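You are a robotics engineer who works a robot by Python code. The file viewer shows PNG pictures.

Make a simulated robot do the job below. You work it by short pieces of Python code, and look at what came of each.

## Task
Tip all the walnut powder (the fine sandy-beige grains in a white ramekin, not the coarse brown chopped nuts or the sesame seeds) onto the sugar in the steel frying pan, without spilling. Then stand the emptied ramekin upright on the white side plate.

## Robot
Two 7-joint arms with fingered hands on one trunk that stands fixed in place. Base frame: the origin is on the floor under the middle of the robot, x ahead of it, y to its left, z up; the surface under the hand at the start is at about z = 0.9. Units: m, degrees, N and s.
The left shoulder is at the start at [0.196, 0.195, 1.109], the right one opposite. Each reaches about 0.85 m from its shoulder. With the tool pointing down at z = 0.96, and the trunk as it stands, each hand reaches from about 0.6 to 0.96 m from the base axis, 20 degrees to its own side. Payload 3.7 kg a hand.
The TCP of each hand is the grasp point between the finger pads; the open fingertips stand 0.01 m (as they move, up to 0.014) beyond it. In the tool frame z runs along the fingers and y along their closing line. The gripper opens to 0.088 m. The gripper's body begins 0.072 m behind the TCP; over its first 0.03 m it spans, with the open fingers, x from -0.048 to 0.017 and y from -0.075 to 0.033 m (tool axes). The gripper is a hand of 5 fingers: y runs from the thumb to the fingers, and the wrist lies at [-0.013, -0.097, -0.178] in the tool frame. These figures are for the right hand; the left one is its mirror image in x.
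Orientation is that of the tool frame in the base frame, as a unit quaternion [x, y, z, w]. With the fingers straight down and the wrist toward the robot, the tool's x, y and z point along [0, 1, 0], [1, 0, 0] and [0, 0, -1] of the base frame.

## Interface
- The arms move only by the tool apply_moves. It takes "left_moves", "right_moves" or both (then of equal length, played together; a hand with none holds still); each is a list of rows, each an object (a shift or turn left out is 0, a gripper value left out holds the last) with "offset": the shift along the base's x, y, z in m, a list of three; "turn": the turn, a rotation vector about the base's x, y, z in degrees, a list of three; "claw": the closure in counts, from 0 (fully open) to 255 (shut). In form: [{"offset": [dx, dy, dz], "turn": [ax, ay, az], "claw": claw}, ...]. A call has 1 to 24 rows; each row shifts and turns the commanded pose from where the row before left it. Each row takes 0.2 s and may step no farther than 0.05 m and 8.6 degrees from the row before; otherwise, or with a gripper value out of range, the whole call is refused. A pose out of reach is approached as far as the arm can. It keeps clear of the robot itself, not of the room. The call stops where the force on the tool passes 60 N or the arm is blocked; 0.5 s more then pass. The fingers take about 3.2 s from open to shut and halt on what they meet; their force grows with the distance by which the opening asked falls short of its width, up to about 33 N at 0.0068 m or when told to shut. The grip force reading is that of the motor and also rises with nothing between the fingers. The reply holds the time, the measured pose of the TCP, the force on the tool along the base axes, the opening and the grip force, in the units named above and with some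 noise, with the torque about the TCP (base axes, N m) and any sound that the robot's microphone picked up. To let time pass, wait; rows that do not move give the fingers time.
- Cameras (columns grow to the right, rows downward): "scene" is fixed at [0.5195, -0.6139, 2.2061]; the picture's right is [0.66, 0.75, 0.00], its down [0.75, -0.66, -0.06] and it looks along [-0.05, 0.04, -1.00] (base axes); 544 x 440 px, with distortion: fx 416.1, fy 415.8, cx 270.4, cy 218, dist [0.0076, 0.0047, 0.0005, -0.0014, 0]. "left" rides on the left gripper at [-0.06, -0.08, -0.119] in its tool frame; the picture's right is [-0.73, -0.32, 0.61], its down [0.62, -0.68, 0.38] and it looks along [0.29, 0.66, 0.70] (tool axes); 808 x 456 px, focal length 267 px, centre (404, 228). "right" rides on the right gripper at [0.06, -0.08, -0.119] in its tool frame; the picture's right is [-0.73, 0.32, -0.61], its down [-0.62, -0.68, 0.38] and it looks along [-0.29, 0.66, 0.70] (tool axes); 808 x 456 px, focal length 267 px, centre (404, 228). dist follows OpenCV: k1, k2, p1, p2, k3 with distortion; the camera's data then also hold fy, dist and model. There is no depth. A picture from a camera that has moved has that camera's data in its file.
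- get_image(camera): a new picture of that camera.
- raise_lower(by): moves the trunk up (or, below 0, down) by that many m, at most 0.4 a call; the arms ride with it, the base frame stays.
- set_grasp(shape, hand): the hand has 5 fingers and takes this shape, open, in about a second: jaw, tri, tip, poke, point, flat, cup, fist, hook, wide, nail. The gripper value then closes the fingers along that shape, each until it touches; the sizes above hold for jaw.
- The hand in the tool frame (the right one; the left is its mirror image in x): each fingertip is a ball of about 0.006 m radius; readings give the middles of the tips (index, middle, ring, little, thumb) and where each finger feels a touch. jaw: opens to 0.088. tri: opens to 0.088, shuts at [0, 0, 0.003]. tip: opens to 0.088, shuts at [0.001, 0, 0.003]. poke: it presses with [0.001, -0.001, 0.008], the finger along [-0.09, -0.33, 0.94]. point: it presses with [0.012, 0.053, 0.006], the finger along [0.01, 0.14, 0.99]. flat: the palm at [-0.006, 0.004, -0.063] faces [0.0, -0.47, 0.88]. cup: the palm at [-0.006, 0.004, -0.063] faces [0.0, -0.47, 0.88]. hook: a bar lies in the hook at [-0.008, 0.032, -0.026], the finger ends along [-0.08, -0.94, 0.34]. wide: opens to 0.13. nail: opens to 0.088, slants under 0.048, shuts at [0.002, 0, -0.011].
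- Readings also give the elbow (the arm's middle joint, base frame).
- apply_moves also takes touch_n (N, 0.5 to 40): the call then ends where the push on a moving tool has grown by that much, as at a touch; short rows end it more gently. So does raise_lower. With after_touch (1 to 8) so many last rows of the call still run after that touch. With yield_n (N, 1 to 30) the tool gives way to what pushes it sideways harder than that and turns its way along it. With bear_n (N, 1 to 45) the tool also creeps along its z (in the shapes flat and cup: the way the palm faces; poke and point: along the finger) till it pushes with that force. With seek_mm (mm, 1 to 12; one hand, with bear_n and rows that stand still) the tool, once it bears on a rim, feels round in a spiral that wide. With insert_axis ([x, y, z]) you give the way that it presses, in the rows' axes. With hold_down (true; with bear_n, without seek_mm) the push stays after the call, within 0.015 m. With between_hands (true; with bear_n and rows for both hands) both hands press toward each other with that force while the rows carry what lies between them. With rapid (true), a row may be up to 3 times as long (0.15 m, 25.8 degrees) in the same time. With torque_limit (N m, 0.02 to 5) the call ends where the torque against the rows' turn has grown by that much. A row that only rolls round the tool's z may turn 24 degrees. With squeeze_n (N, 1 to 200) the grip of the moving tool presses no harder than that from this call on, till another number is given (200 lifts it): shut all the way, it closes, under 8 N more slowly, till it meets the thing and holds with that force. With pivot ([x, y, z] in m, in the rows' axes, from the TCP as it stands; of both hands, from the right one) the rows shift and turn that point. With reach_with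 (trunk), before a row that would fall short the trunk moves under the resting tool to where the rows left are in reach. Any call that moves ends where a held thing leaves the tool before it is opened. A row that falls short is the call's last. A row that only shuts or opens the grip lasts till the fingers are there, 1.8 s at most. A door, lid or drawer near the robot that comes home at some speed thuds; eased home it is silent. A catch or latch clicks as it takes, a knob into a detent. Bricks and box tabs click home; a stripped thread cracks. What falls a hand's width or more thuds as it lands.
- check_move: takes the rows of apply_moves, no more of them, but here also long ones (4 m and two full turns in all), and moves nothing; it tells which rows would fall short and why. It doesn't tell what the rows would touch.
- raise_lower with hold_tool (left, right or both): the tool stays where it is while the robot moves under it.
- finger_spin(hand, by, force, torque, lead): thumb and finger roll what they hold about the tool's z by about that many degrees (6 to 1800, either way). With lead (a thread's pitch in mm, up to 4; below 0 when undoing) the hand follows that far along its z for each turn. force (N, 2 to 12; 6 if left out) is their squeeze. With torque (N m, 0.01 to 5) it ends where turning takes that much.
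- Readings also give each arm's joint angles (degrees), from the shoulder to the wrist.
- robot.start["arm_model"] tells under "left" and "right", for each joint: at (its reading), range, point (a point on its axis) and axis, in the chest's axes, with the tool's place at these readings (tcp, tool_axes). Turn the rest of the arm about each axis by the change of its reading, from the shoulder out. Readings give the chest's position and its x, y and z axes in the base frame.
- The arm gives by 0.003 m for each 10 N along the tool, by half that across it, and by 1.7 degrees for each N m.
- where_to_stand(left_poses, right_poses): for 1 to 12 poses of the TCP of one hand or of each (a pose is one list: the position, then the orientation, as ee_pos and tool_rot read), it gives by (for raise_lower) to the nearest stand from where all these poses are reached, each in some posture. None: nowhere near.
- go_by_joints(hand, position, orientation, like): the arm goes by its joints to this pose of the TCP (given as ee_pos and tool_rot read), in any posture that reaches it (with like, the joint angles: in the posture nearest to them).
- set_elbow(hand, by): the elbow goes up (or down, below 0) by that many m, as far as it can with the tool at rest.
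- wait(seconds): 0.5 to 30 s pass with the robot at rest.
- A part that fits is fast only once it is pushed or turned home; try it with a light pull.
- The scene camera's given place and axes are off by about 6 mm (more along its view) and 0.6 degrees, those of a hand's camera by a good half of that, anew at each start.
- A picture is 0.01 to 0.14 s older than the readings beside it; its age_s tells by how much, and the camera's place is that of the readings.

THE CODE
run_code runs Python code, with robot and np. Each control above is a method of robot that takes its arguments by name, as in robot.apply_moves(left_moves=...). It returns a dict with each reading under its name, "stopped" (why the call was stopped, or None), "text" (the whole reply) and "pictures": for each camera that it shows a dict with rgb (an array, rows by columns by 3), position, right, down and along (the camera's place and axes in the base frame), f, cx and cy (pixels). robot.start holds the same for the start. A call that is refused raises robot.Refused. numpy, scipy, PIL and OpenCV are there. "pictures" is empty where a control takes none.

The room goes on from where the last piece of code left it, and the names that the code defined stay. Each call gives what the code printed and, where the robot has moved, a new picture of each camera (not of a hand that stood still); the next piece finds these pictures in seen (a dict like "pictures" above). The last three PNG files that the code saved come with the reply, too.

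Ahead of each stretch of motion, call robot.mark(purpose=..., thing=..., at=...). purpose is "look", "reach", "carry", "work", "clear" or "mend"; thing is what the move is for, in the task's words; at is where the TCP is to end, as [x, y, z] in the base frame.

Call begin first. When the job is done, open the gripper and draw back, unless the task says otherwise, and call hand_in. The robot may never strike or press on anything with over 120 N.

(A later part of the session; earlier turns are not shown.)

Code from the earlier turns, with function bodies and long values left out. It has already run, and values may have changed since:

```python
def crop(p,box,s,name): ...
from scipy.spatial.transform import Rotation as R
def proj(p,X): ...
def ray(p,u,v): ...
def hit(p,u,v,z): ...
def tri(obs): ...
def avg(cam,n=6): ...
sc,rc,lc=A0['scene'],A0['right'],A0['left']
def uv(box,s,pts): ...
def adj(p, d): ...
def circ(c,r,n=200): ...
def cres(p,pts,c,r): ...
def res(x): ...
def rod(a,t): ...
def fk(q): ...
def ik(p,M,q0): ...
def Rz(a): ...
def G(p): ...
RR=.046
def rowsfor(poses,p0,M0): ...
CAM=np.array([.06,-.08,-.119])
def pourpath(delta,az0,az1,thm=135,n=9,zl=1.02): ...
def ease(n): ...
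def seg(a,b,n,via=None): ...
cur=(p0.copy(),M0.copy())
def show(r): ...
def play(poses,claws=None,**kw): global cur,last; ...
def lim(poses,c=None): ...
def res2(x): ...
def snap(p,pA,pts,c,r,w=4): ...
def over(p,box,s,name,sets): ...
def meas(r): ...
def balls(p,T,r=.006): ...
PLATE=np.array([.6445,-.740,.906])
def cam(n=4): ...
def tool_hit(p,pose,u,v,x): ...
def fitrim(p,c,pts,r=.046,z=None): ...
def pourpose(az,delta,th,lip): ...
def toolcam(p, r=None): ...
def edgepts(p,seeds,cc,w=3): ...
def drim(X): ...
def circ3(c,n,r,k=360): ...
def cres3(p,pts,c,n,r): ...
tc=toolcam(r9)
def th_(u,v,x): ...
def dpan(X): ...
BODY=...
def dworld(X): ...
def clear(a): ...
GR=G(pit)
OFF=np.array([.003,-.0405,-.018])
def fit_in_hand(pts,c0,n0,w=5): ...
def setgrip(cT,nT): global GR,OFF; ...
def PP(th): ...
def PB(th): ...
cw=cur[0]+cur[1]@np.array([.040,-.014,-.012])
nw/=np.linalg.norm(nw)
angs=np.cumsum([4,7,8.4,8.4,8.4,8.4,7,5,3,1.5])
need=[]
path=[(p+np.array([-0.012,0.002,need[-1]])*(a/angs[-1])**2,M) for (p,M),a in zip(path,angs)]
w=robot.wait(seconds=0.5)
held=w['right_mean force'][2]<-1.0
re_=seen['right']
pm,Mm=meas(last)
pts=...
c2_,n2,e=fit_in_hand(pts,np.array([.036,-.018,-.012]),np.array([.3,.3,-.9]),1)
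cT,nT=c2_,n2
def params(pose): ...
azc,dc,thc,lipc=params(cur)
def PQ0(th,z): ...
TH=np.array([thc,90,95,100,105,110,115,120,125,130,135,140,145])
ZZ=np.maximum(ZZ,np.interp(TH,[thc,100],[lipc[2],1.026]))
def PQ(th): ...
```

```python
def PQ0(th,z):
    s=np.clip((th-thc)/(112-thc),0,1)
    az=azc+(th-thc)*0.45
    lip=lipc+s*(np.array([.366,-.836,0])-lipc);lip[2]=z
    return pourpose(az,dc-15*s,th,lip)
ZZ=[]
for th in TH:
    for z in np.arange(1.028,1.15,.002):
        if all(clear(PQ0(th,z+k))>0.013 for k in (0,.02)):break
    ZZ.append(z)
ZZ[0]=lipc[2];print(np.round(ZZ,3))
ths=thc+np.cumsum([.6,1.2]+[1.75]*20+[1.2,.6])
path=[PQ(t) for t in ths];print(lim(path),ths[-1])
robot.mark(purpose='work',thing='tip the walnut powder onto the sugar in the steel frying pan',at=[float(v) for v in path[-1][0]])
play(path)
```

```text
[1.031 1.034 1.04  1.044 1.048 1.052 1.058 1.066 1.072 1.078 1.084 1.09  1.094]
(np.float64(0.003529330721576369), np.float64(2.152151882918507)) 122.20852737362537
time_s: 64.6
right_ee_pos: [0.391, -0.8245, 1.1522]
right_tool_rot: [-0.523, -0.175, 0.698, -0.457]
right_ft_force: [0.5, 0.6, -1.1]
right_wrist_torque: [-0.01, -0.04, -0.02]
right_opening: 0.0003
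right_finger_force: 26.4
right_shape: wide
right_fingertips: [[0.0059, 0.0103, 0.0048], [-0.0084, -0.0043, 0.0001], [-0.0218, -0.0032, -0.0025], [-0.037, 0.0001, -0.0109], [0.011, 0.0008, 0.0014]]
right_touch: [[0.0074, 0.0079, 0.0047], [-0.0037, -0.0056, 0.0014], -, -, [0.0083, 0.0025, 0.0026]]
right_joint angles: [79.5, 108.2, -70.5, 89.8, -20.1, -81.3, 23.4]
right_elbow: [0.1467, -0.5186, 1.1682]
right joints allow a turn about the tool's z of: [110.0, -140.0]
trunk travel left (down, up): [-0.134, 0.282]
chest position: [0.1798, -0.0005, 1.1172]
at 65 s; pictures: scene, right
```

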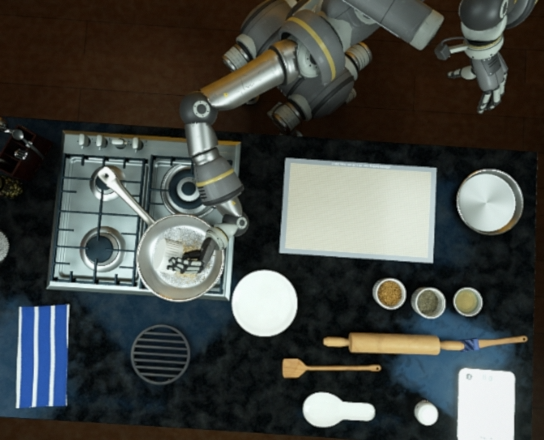

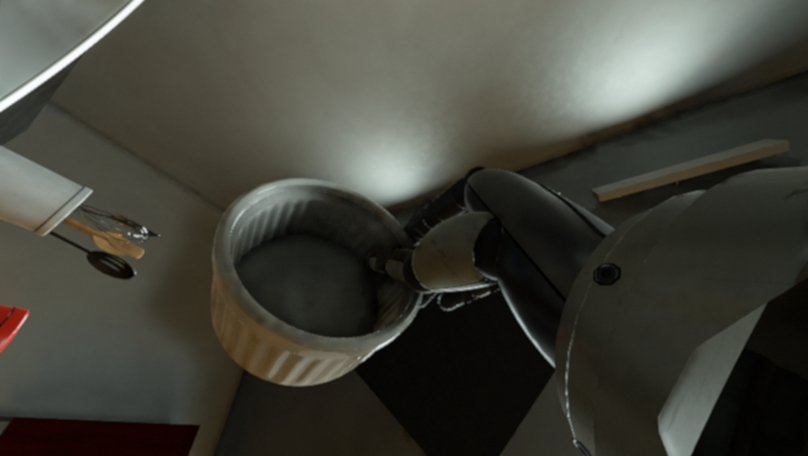

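```python
rf=seen['right'];pm,Mm=meas(last)
crop(np.clip(255*(rf['rgb']/160)**.7,0,255),(195,160,450,400),4,'a.png')
crop(seen['scene'],(110,170,310,345),6,'b.png')
az1,d1,th1,lip1=params(cur);cc1=cur[0]-cur[1]@GR.T@OFF;print(az1,d1,th1,cc1)
def RP(az,delta,th,cc):
    B=Rz(az)@R.from_euler('y',th,degrees=True).as_matrix()@Rz(-delta);return np.array(cc)+B@OFF,B@GR
from scipy.interpolate import PchipInterpolator as PC
ccE=np.array([PLATE[0],PLATE[1],.906+.046+.03])
T=np.linspace(0,1,25)[1:]
fth=lambda t:1-(0.4*t+0.6*(3*t*t-2*t**3))
fs=PC([0,.2,.35,.55,.72,.88,1],[0,.02,.13,.5,.84,.985,1]);fz=PC([0,.25,.55,.72,.88,1],[cc1[2],1.088,1.074,1.038,.995,ccE[2]])
path=[]
for t in T:
    cc=cc1+(ccE-cc1)*fs(t);cc[2]=fz(t)
    a=RP(az1+(20-az1)*t,d1+(40-d1)*min(1,t/.6),th1*fth(t),cc);path.append(a)
    B=a[1]@GR.T;ring=np.r_[circ3(cc-.046*B[:,2],B[:,2],.043,12),circ3(cc,B[:,2],.046,12)]
    print(round(th1*fth(t)),cc.round(3),'hand',round(clear(a),3),'ram-pan',round(min(dpan(x) for x in ring),3),'low',ring[:,2].min().round(3),'g',(a[1].T@[0,0,-1]).round(2))
print(lim(path));print(robot.check_move(right_moves=rowsfor(path[1::2]+[(path[-1][0]-[0,0,.035],path[-1][1]),(path[-1][0]+[0,0,.02],path[-1][1])],*cur))['text'])
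```

```text
33.84674169583826 24.39193570619512 122.20852737362536 [ 0.3864 -0.8223  1.1076]
120 [ 0.387 -0.822  1.104] hand 0.011 ram-pan 0.114 low 1.065 g [ 0.9  -0.25 -0.36]
117 [ 0.387 -0.822  1.1  ] hand 0.009 ram-pan 0.109 low 1.06 g [ 0.9  -0.29 -0.31]
113 [ 0.389 -0.822  1.097] hand 0.008 ram-pan 0.105 low 1.056 g [ 0.91 -0.33 -0.26]
109 [ 0.39  -0.821  1.094] hand 0.009 ram-pan 0.1 low 1.051 g [ 0.91 -0.37 -0.2 ]
104 [ 0.392 -0.821  1.091] hand 0.011 ram-pan 0.095 low 1.046 g [ 0.9  -0.42 -0.12]
99 [ 0.397 -0.819  1.088] hand 0.015 ram-pan 0.092 low 1.043 g [ 0.89 -0.46 -0.04]
93 [ 0.405 -0.816  1.086] hand 0.023 ram-pan 0.089 low 1.04 g [ 0.86 -0.5   0.05]
87 [ 0.416 -0.813  1.084] hand 0.034 ram-pan 0.087 low 1.038 g [ 0.83 -0.54  0.14]
81 [ 0.428 -0.809  1.083] hand 0.048 ram-pan 0.075 low 1.033 g [ 0.78 -0.58  0.23]
74 [ 0.445 -0.804  1.081] hand 0.067 ram-pan 0.058 low 1.028 g [ 0.73 -0.6   0.33]
68 [ 0.466 -0.797  1.08 ] hand 0.088 ram-pan 0.046 low 1.023 g [ 0.66 -0.62  0.42]
61 [ 0.489 -0.79   1.077] hand 0.098 ram-pan 0.034 low 1.019 g [ 0.59 -0.63  0.51]
54 [ 0.511 -0.783  1.075] hand 0.106 ram-pan 0.021 low 1.014 g [ 0.51 -0.62  0.6 ]
48 [ 0.533 -0.775  1.07 ] hand 0.113 ram-pan 0.033 low 1.008 g [ 0.42 -0.61  0.67]
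42 [ 0.557 -0.768  1.062] hand 0.116 ram-pan 0.047 low 0.999 g [ 0.34 -0.58  0.74]
35 [ 0.58  -0.76   1.051] hand 0.117 ram-pan 0.051 low 0.989 g [ 0.25 -0.54  0.8 ]
29 [ 0.599 -0.754  1.041] hand 0.116 ram-pan 0.055 low 0.98 g [ 0.17 -0.5   0.85]
24 [ 0.613 -0.75   1.03 ] hand 0.105 ram-pan 0.065 low 0.971 g [ 0.09 -0.46  0.89]
18 [ 0.625 -0.746  1.017] hand 0.091 ram-pan 0.08 low 0.96 g [ 0.02 -0.41  0.91]
14 [ 0.635 -0.743  1.005] hand 0.078 ram-pan 0.095 low 0.95 g [-0.05 -0.36  0.93]
9 [ 0.64  -0.741  0.996] hand 0.067 ram-pan 0.106 low 0.944 g [-0.11 -0.32  0.94]
6 [ 0.642 -0.741  0.99 ] hand 0.06 ram-pan 0.107 low 0.94 g [-0.16 -0.28  0.95]
2 [ 0.644 -0.74   0.985] hand 0.053 ram-pan 0.109 low 0.937 g [-0.21 -0.25  0.95]
0 [ 0.644 -0.74   0.982] hand 0.05 ram-pan 0.11 low 0.936 g [-0.24 -0.22  0.95]
(np.float64(0.027792861160028017), np.float64(6.7714107902525065))
every row is in reach
right fingertips at the last pose, as now bent (base frame): [[0.608, -0.76, 0.979], [0.599, -0.743, 0.977], [0.585, -0.737, 0.976], [0.57, -0.735, 0.982], [0.615, -0.752, 0.982]]
at 65 s; pictures: scene, a.png, b.png
```

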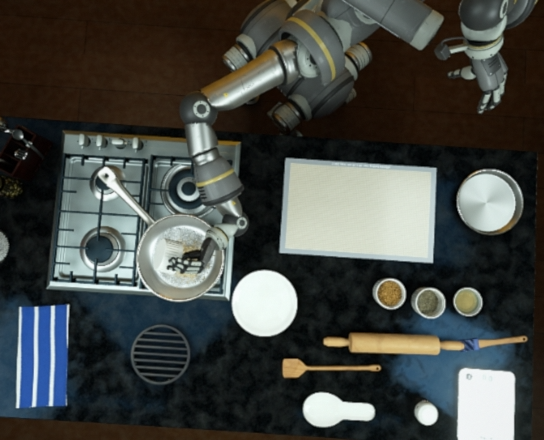

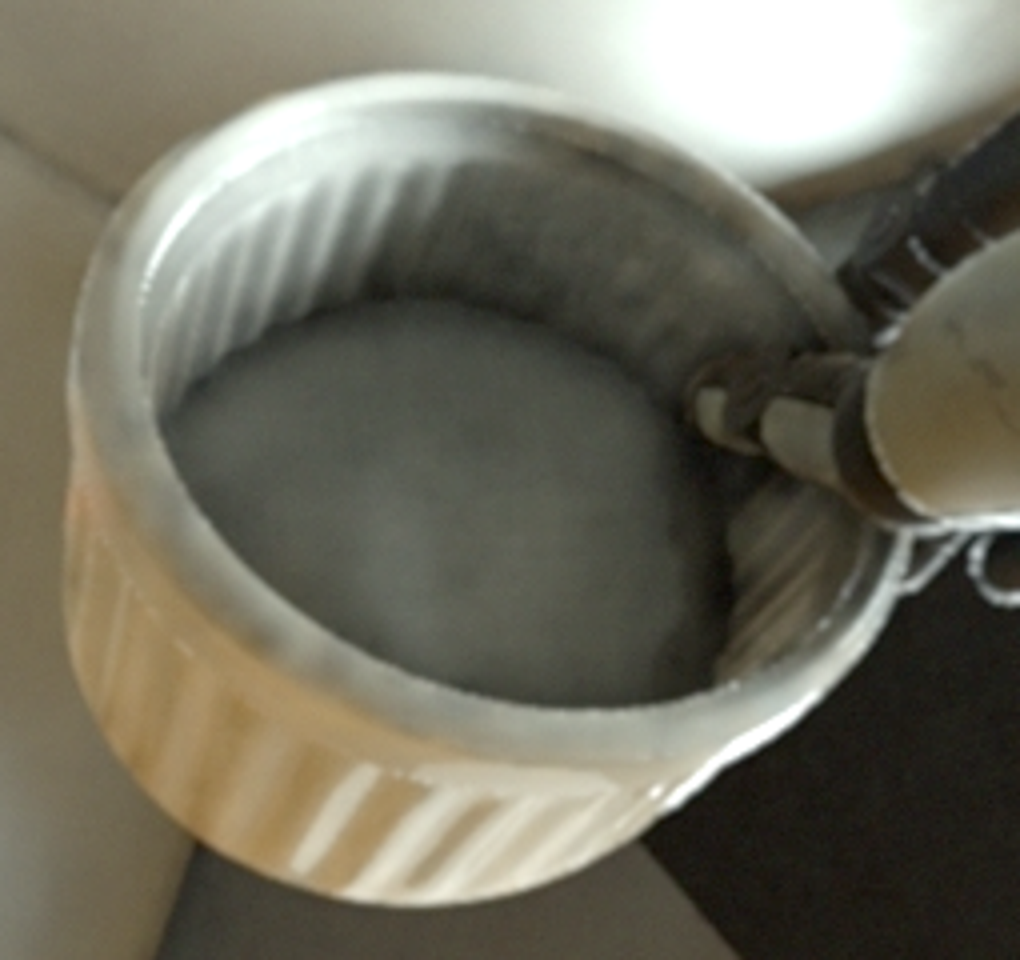

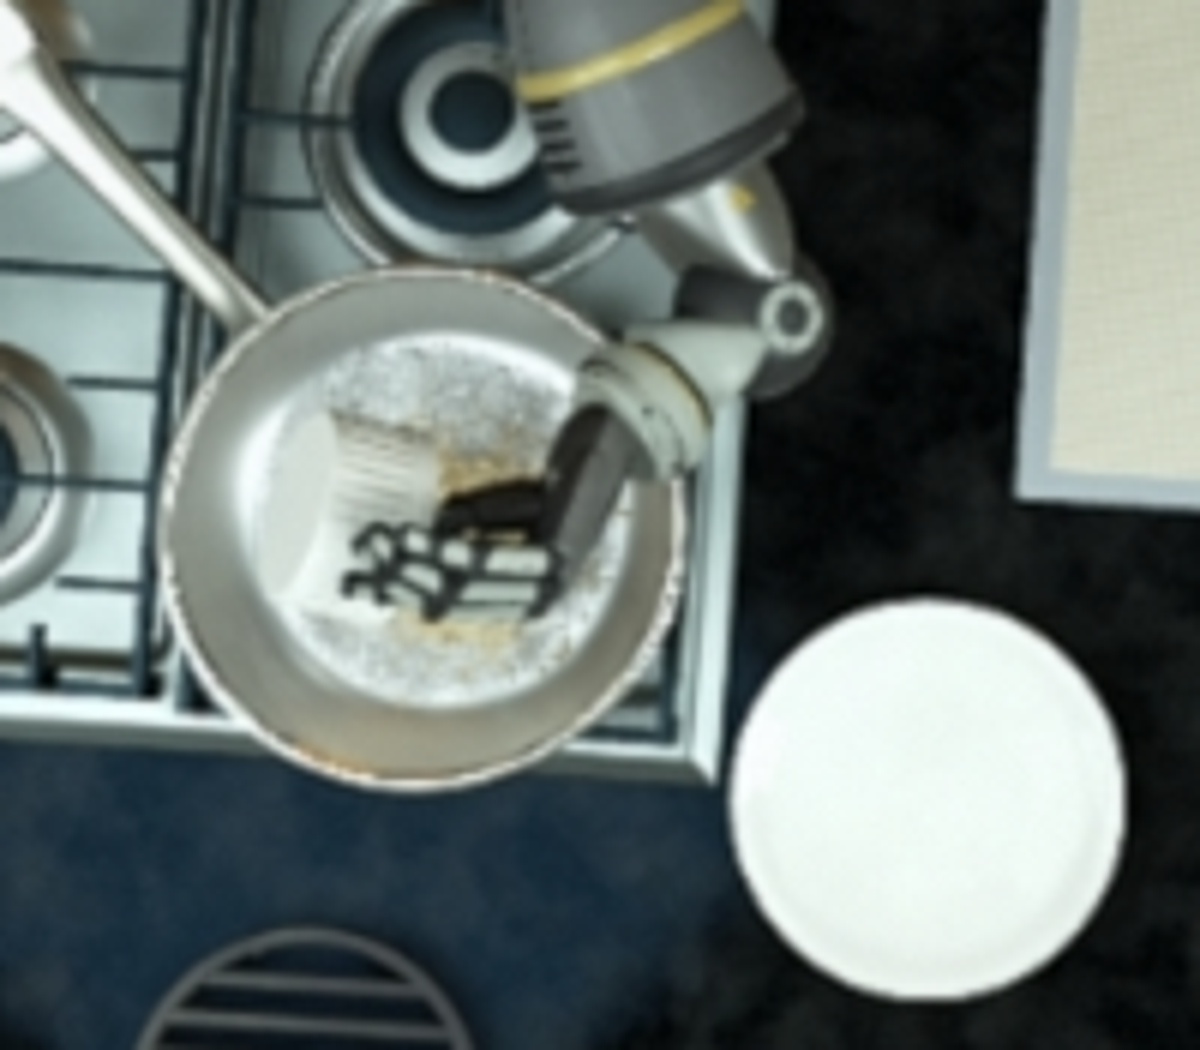

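```python
fz=PC([0,.2,.55,.72,.88,1],[cc1[2],1.104,1.082,1.042,.996,ccE[2]])
path=[]
for t in T:
    cc=cc1+(ccE-cc1)*fs(t);cc[2]=fz(t)
    path.append(RP(az1+(20-az1)*t,d1+(40-d1)*np.clip((t-.08)/.55,0,1),th1*fth(t),cc))
print(lim(path),min(clear(a) for a in path))
robot.mark(purpose='carry',thing='emptied ramekin, to the white side plate',at=[float(v) for v in path[-1][0]-[0,0,.03]])
play(path)
```

```text
(np.float64(0.028334218221275433), np.float64(6.792325882375896)) 0.015749896425688713
time_s: 70.0
right_ee_pos: [0.6051, -0.749, 0.9614]
right_tool_rot: [0.975, -0.158, 0.099, 0.124]
right_ft_force: [-0.1, -0.2, -1.7]
right_wrist_torque: [-0.01, 0.09, 0.01]
right_opening: 0.0003
right_finger_force: 25.8
right_shape: wide
right_fingertips: [[0.0047, 0.0097, 0.0052], [-0.01, -0.0042, -0.0003], [-0.0218, -0.0032, -0.0025], [-0.037, 0.0001, -0.0109], [0.0098, 0.0012, 0.0023]]
right_touch: [[0.0073, 0.0089, 0.0048], [-0.0072, -0.0064, 0.0001], -, -, [0.0086, 0.0036, 0.0024]]
right_joint angles: [88.2, 72.7, -44.4, 63.8, 25.0, -89.6, 95.2]
right_elbow: [0.3106, -0.5068, 1.0652]
right joints allow a turn about the tool's z of: [40.0, -140.0]
trunk travel left (down, up): [-0.134, 0.282]
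chest position: [0.1795, -0.0005, 1.1176]
at 70 s; pictures: scene, right
```

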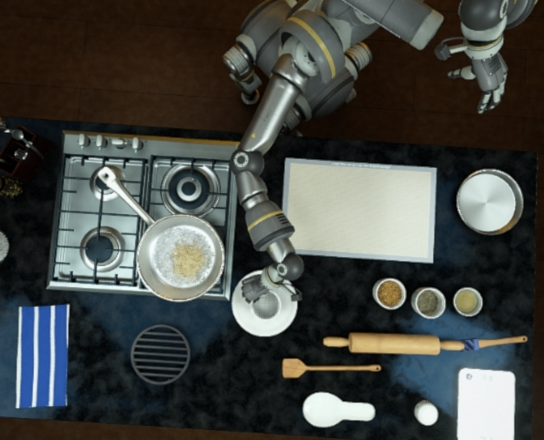

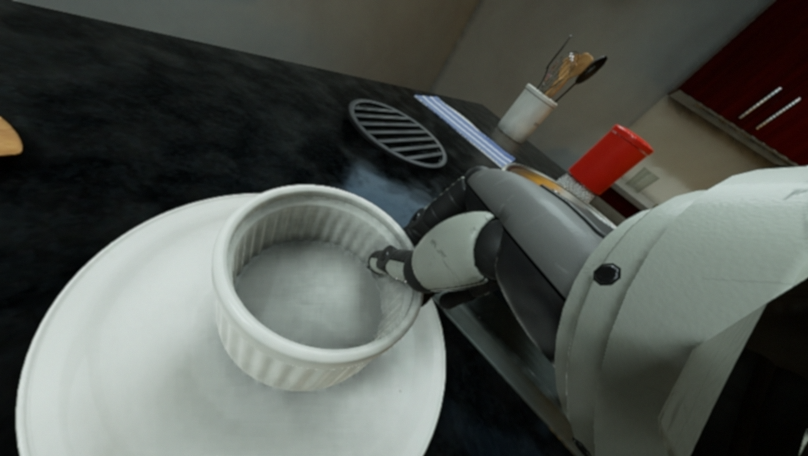

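```python
rg=seen['right'];pm,Mm=meas(last)
pts=[(213,262),(219,233),(237,208),(265,191),(300,184),(335,188),(365,199),(392,219),(406,236),(423,298),(412,326),(392,347),(362,360),(328,364),(292,357),(255,336),(226,303)]
c3_,n3,e=fit_in_hand(pts,cT,nT,1);print(c3_,n3,e,'world',pm+Mm@c3_,Mm@n3)
rh=cam(1)
dif=np.abs(rh['rgb'][180:400,205:420]-rg['rgb'][180:400,205:420].astype(float)).mean();print('change',dif)
a=np.concatenate([rg['rgb'][160:426,190:470],rh['rgb'][160:426,190:470]],1);crop(a,(0,0,560,266),3,'a.png')
nw=cur[1]@n3;Q=R.from_rotvec(np.cross(nw,[0,0,1])).as_matrix();ME=Q@cur[1]
tgt=np.array([PLATE[0],PLATE[1],.906+.044])-ME@c3_
print(np.degrees(np.arccos(nw[2])),tgt)
if dif<5 and nw[2]>np.cos(np.radians(15)):
    path=seg(cur,(tgt+[0,0,.010],ME),5)+[(tgt+[0,0,z],ME) for z in np.arange(.008,-.0121,-.002)]
    robot.mark(purpose='carry',thing='emptied ramekin, onto the white side plate',at=[float(v) for v in tgt])
    play(path,touch_n=2.2)
```

```text
[ 0.036  -0.0191 -0.0143] [ 0.2265  0.1784 -0.9575] [-0.7 -0.2  0.2  0.3  0.1  0.1 -0.6 -0.2  0.5 -0.1  0.2 -0.2  0.3 -0.3 -0.4  0.5  0.5 -0.  -0. ] world [ 0.6428 -0.7377  0.9793] [0.0042 0.0331 0.9994]
change 9.267174066243834
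2.7366007120694027 [ 0.6069 -0.7507  0.9316]
at 70 s; pictures: a.png
```

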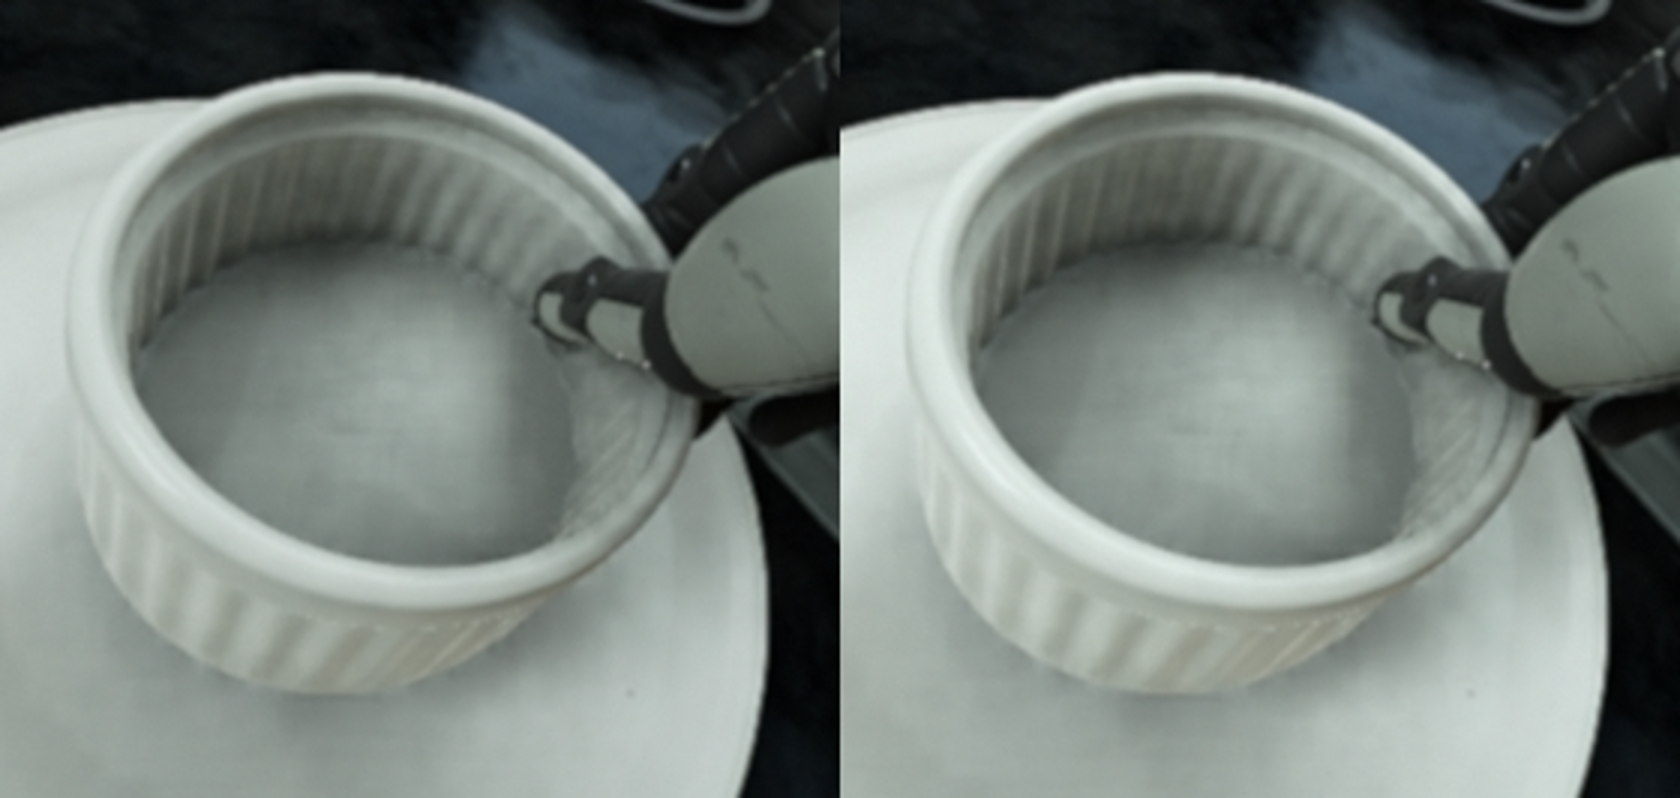

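```python
path=seg(cur,(tgt+[0,0,.008],ME),5)+[(tgt+[0,0,z],ME) for z in np.arange(.006,-.0121,-.002)]
robot.mark(purpose='carry',thing='emptied ramekin, onto the white side plate',at=[float(v) for v in tgt])
play(path,touch_n=2.4)
```

```text
time_s: 73.0
right_ee_pos: [0.6064, -0.7496, 0.9305]
right_tool_rot: [0.977, -0.161, 0.099, 0.101]
right_ft_force: [-1.0, 0.5, -1.0]
right_wrist_torque: [-0.04, 0.07, -0.01]
right_opening: 0.0003
right_finger_force: 26.2
right_shape: wide
right_fingertips: [[0.0047, 0.0097, 0.0052], [-0.0082, -0.0034, -0.0003], [-0.0218, -0.0032, -0.0025], [-0.037, 0.0001, -0.0109], [0.0098, 0.0012, 0.0023]]
right_touch: [[0.0071, 0.008, 0.0051], [-0.0053, -0.0064, 0.005], -, -, [0.008, 0.0026, 0.0016]]
right_joint angles: [85.2, 71.7, -43.5, 61.0, 27.3, -86.7, 96.1]
right_elbow: [0.3113, -0.5027, 1.0552]
right joints allow a turn about the tool's z of: [30.0, -80.0]
trunk travel left (down, up): [-0.134, 0.282]
chest position: [0.1794, -0.0005, 1.1176]
stopped in row 13 (right hand): the force on the tool changed by as much as was asked; the commanded pose now lies on the row's line, as far along as the tool got
at 73 s; pictures: scene, right
```

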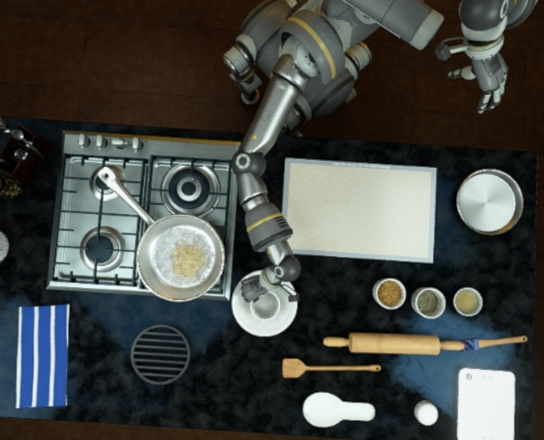

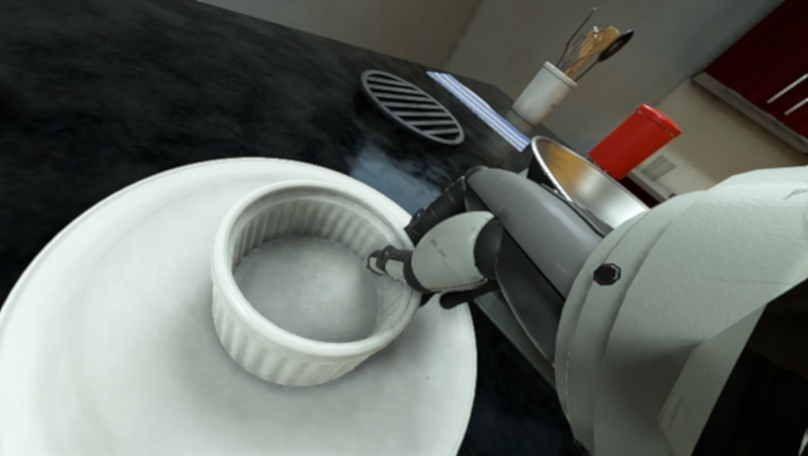

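```python
M=cur[1];sh=M@np.array([.007,.004,0]);sh[2]=0
p=cur[0]-[0,0,.001]
robot.mark(purpose='clear',thing='emptied ramekin on the white side plate',at=[float(v) for v in p+sh])
play([(p,M),(p,M),(p,M),(p+.15*sh,M),(p+.45*sh,M),(p+.8*sh,M),(p+sh,M)],claws=[None,238,226,212,198,186,180])
```

```text
time_s: 75.8
right_ee_pos: [0.6123, -0.757, 0.9297]
right_tool_rot: [0.977, -0.162, 0.099, 0.099]
right_ft_force: [-0.5, 0.4, 1.6]
right_wrist_torque: [0.04, -0.02, 0.03]
right_opening: 0.0404
right_finger_force: 0.1
right_shape: wide
right_fingertips: [[0.0054, 0.025, 0.0028], [-0.009, 0.0245, 0.0027], [-0.0225, 0.0253, 0.0], [-0.0353, 0.0264, -0.0101], [0.0002, -0.0276, 0.0029]]
right_touch: [-, -, -, -, [-0.0037, -0.0307, 0.0097]]
right_joint angles: [87.2, 69.7, -43.6, 57.2, 25.8, -85.3, 94.3]
right_elbow: [0.3202, -0.5, 1.0558]
right joints allow a turn about the tool's z of: [30.0, -80.0]
trunk travel left (down, up): [-0.134, 0.282]
chest position: [0.1793, -0.0003, 1.1176]
at 76 s; pictures: scene, right
```

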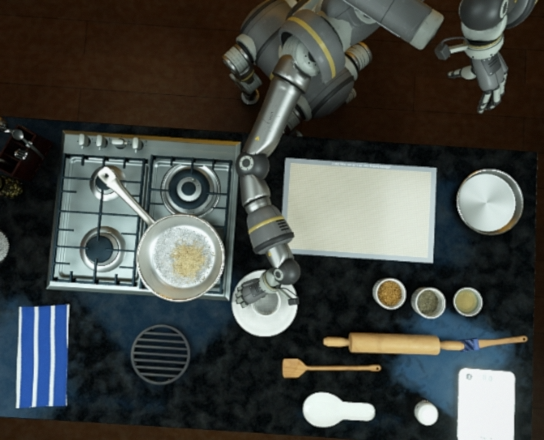

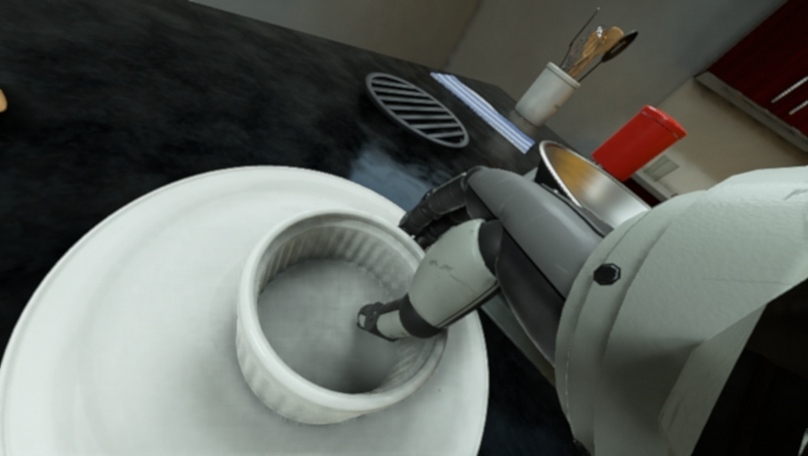

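```python
p,M=cur
a=p+[0,0,.052];end=np.array([0.50,-0.57,1.15])
path=[(p+[0,0,z],M) for z in (.003,.009,.017,.027,.039,.052)]
via=a+[0,0,.10]
for t in np.linspace(0,1,15)[1:]:
    s=1.0*t+1.0*t*t-1.0*t**3
    path.append((a*(1-s)**2+2*s*(1-s)*via+end*s*s,M))
print(lim(path));t=robot.check_move(right_moves=rowsfor(path,*cur))['text'].split('\n')[0];print(t)
if 'every row is in reach' in t:
    robot.mark(purpose='clear',thing='emptied ramekin on the white side plate',at=[float(v) for v in end])
    play(path,claws=[None]*7+[0]*13)
    sf=avg('scene',6);rz=cam(3)
    d=np.abs(sf['rgb']*np.median(sc['rgb'][170:250,310:420])/np.median(sf['rgb'][170:250,310:420])-sc['rgb']).max(2)
    crop(np.concatenate([sf['rgb'][120:400,30:320],np.clip(np.repeat(d[120:400,30:320,None],3,2)*5,0,255)],1),(0,0,580,280),3,'b.png')
    crop(sf,(125,200,310,345),7,'a.png')
    crop(rz,(100,80,620,380),3,'c.png')
```

```text
(np.float64(0.0284536526144166), np.float64(0.0))
every row is in reach
time_s: 82.6
right_ee_pos: [0.5002, -0.5699, 1.1486]
right_tool_rot: [0.977, -0.161, 0.1, 0.1]
right_ft_force: [-1.0, -0.2, -0.3]
right_wrist_torque: [0.0, -0.04, -0.02]
right_opening: 0.1296
right_finger_force: 0.1
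right_shape: wide
right_fingertips: [[0.005, 0.0705, -0.0117], [-0.0095, 0.0706, -0.0108], [-0.023, 0.0716, -0.0146], [-0.0386, 0.063, -0.031], [0.0, -0.0713, -0.0123]]
right_joint angles: [103.2, 10.6, 35.9, 107.6, -77.7, -101.2, 11.1]
right_elbow: [0.5124, -0.2714, 1.0381]
right joints allow a turn about the tool's z of: [140.0, -200.0]
trunk travel left (down, up): [-0.134, 0.282]
chest position: [0.1792, -0.0004, 1.1177]
at 83 s; pictures: scene, right, b.png, a.png, c.png
```

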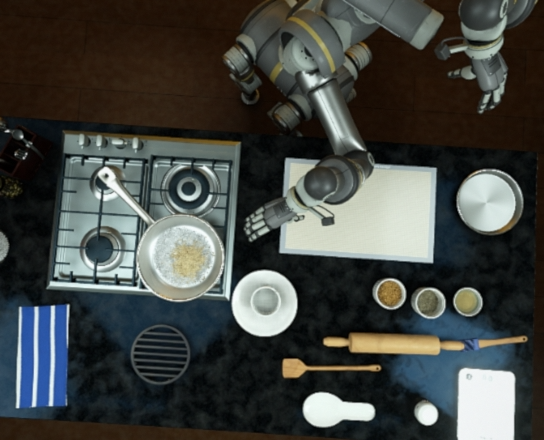

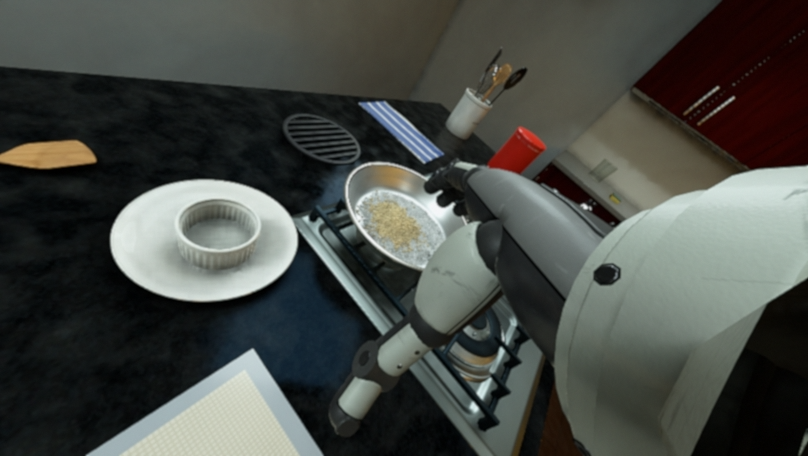

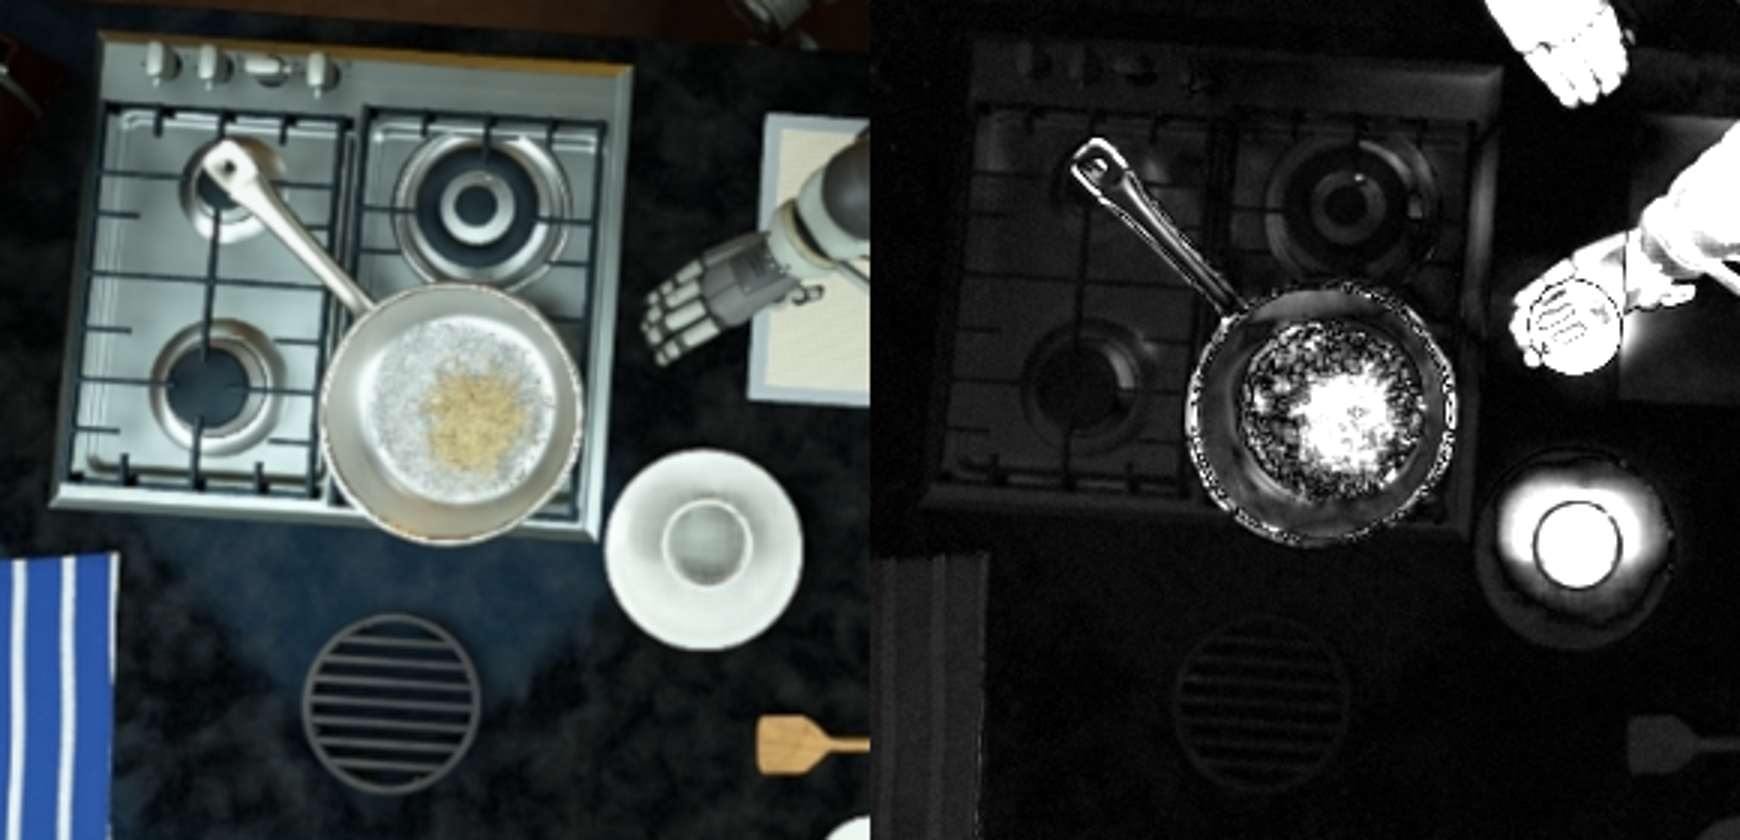

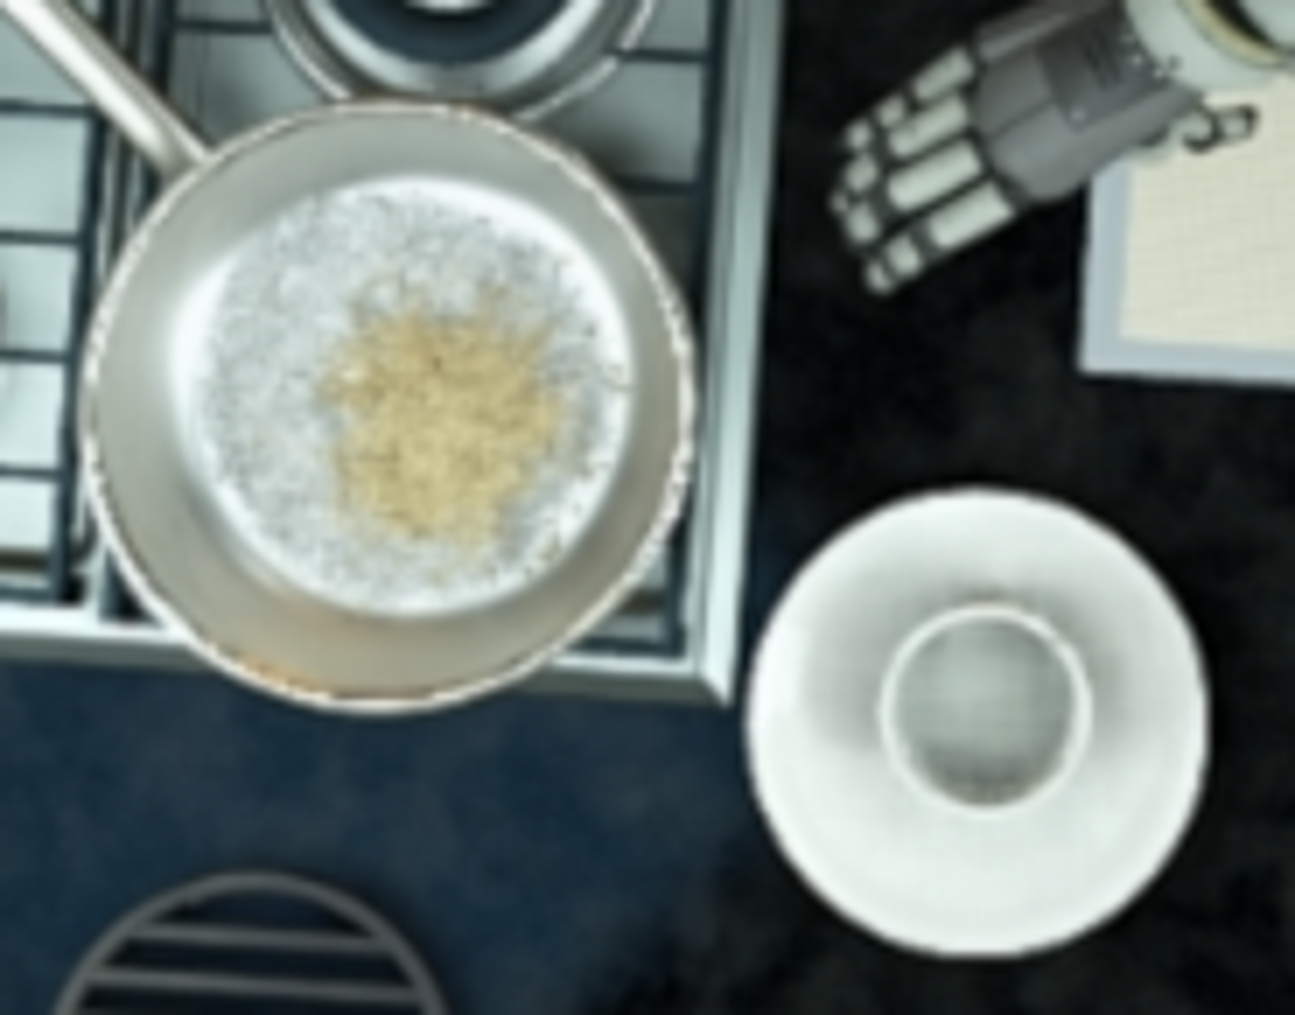

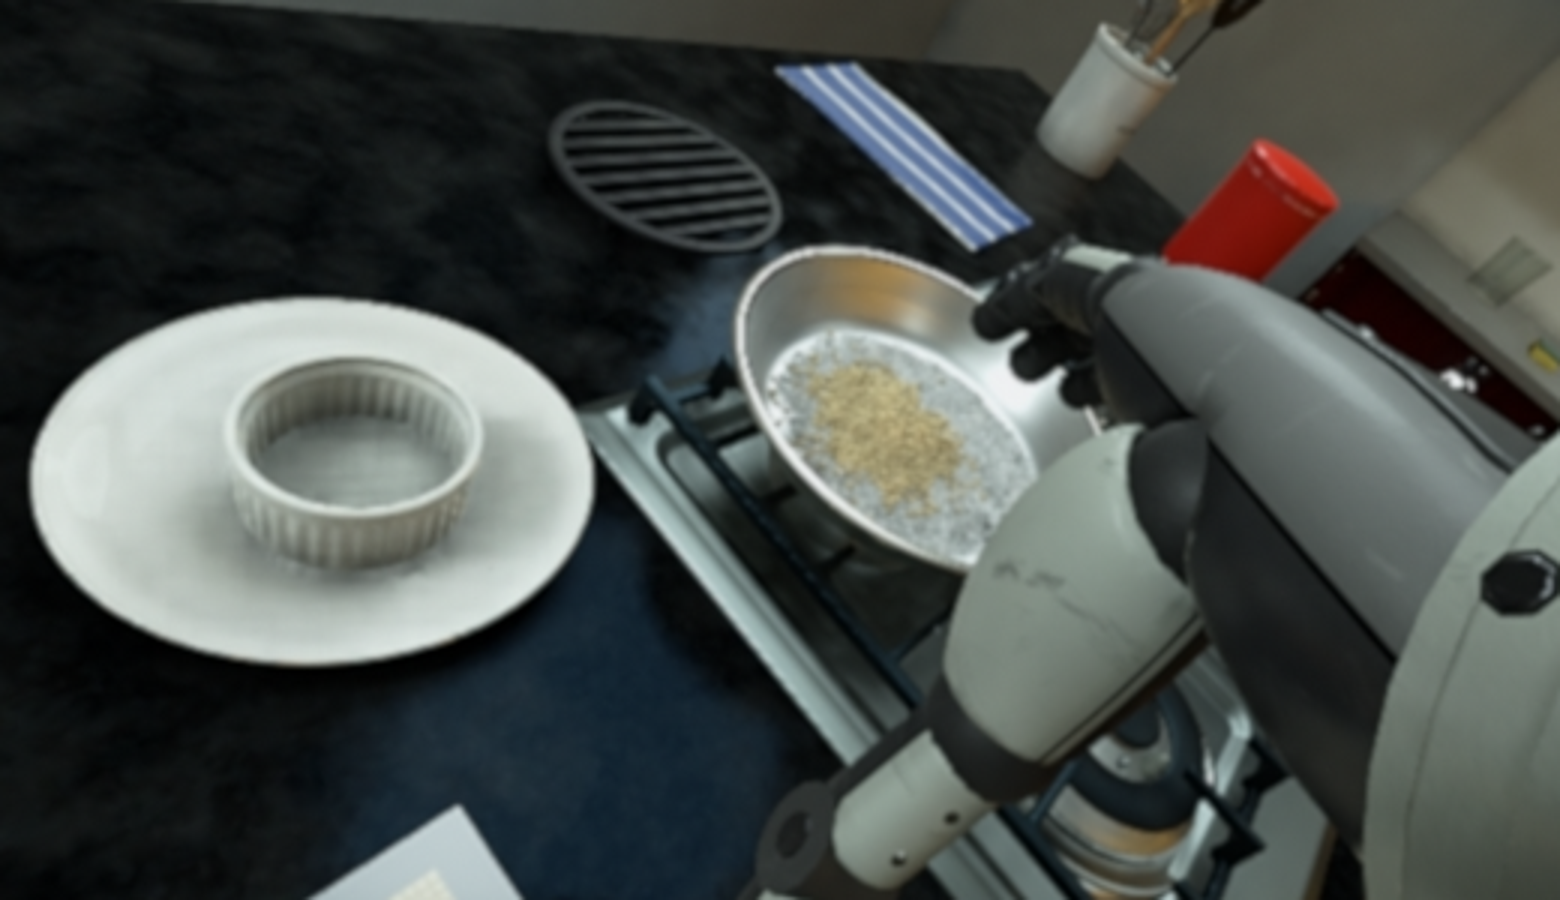

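Request:
hand_in()

```text
Handed in.
```

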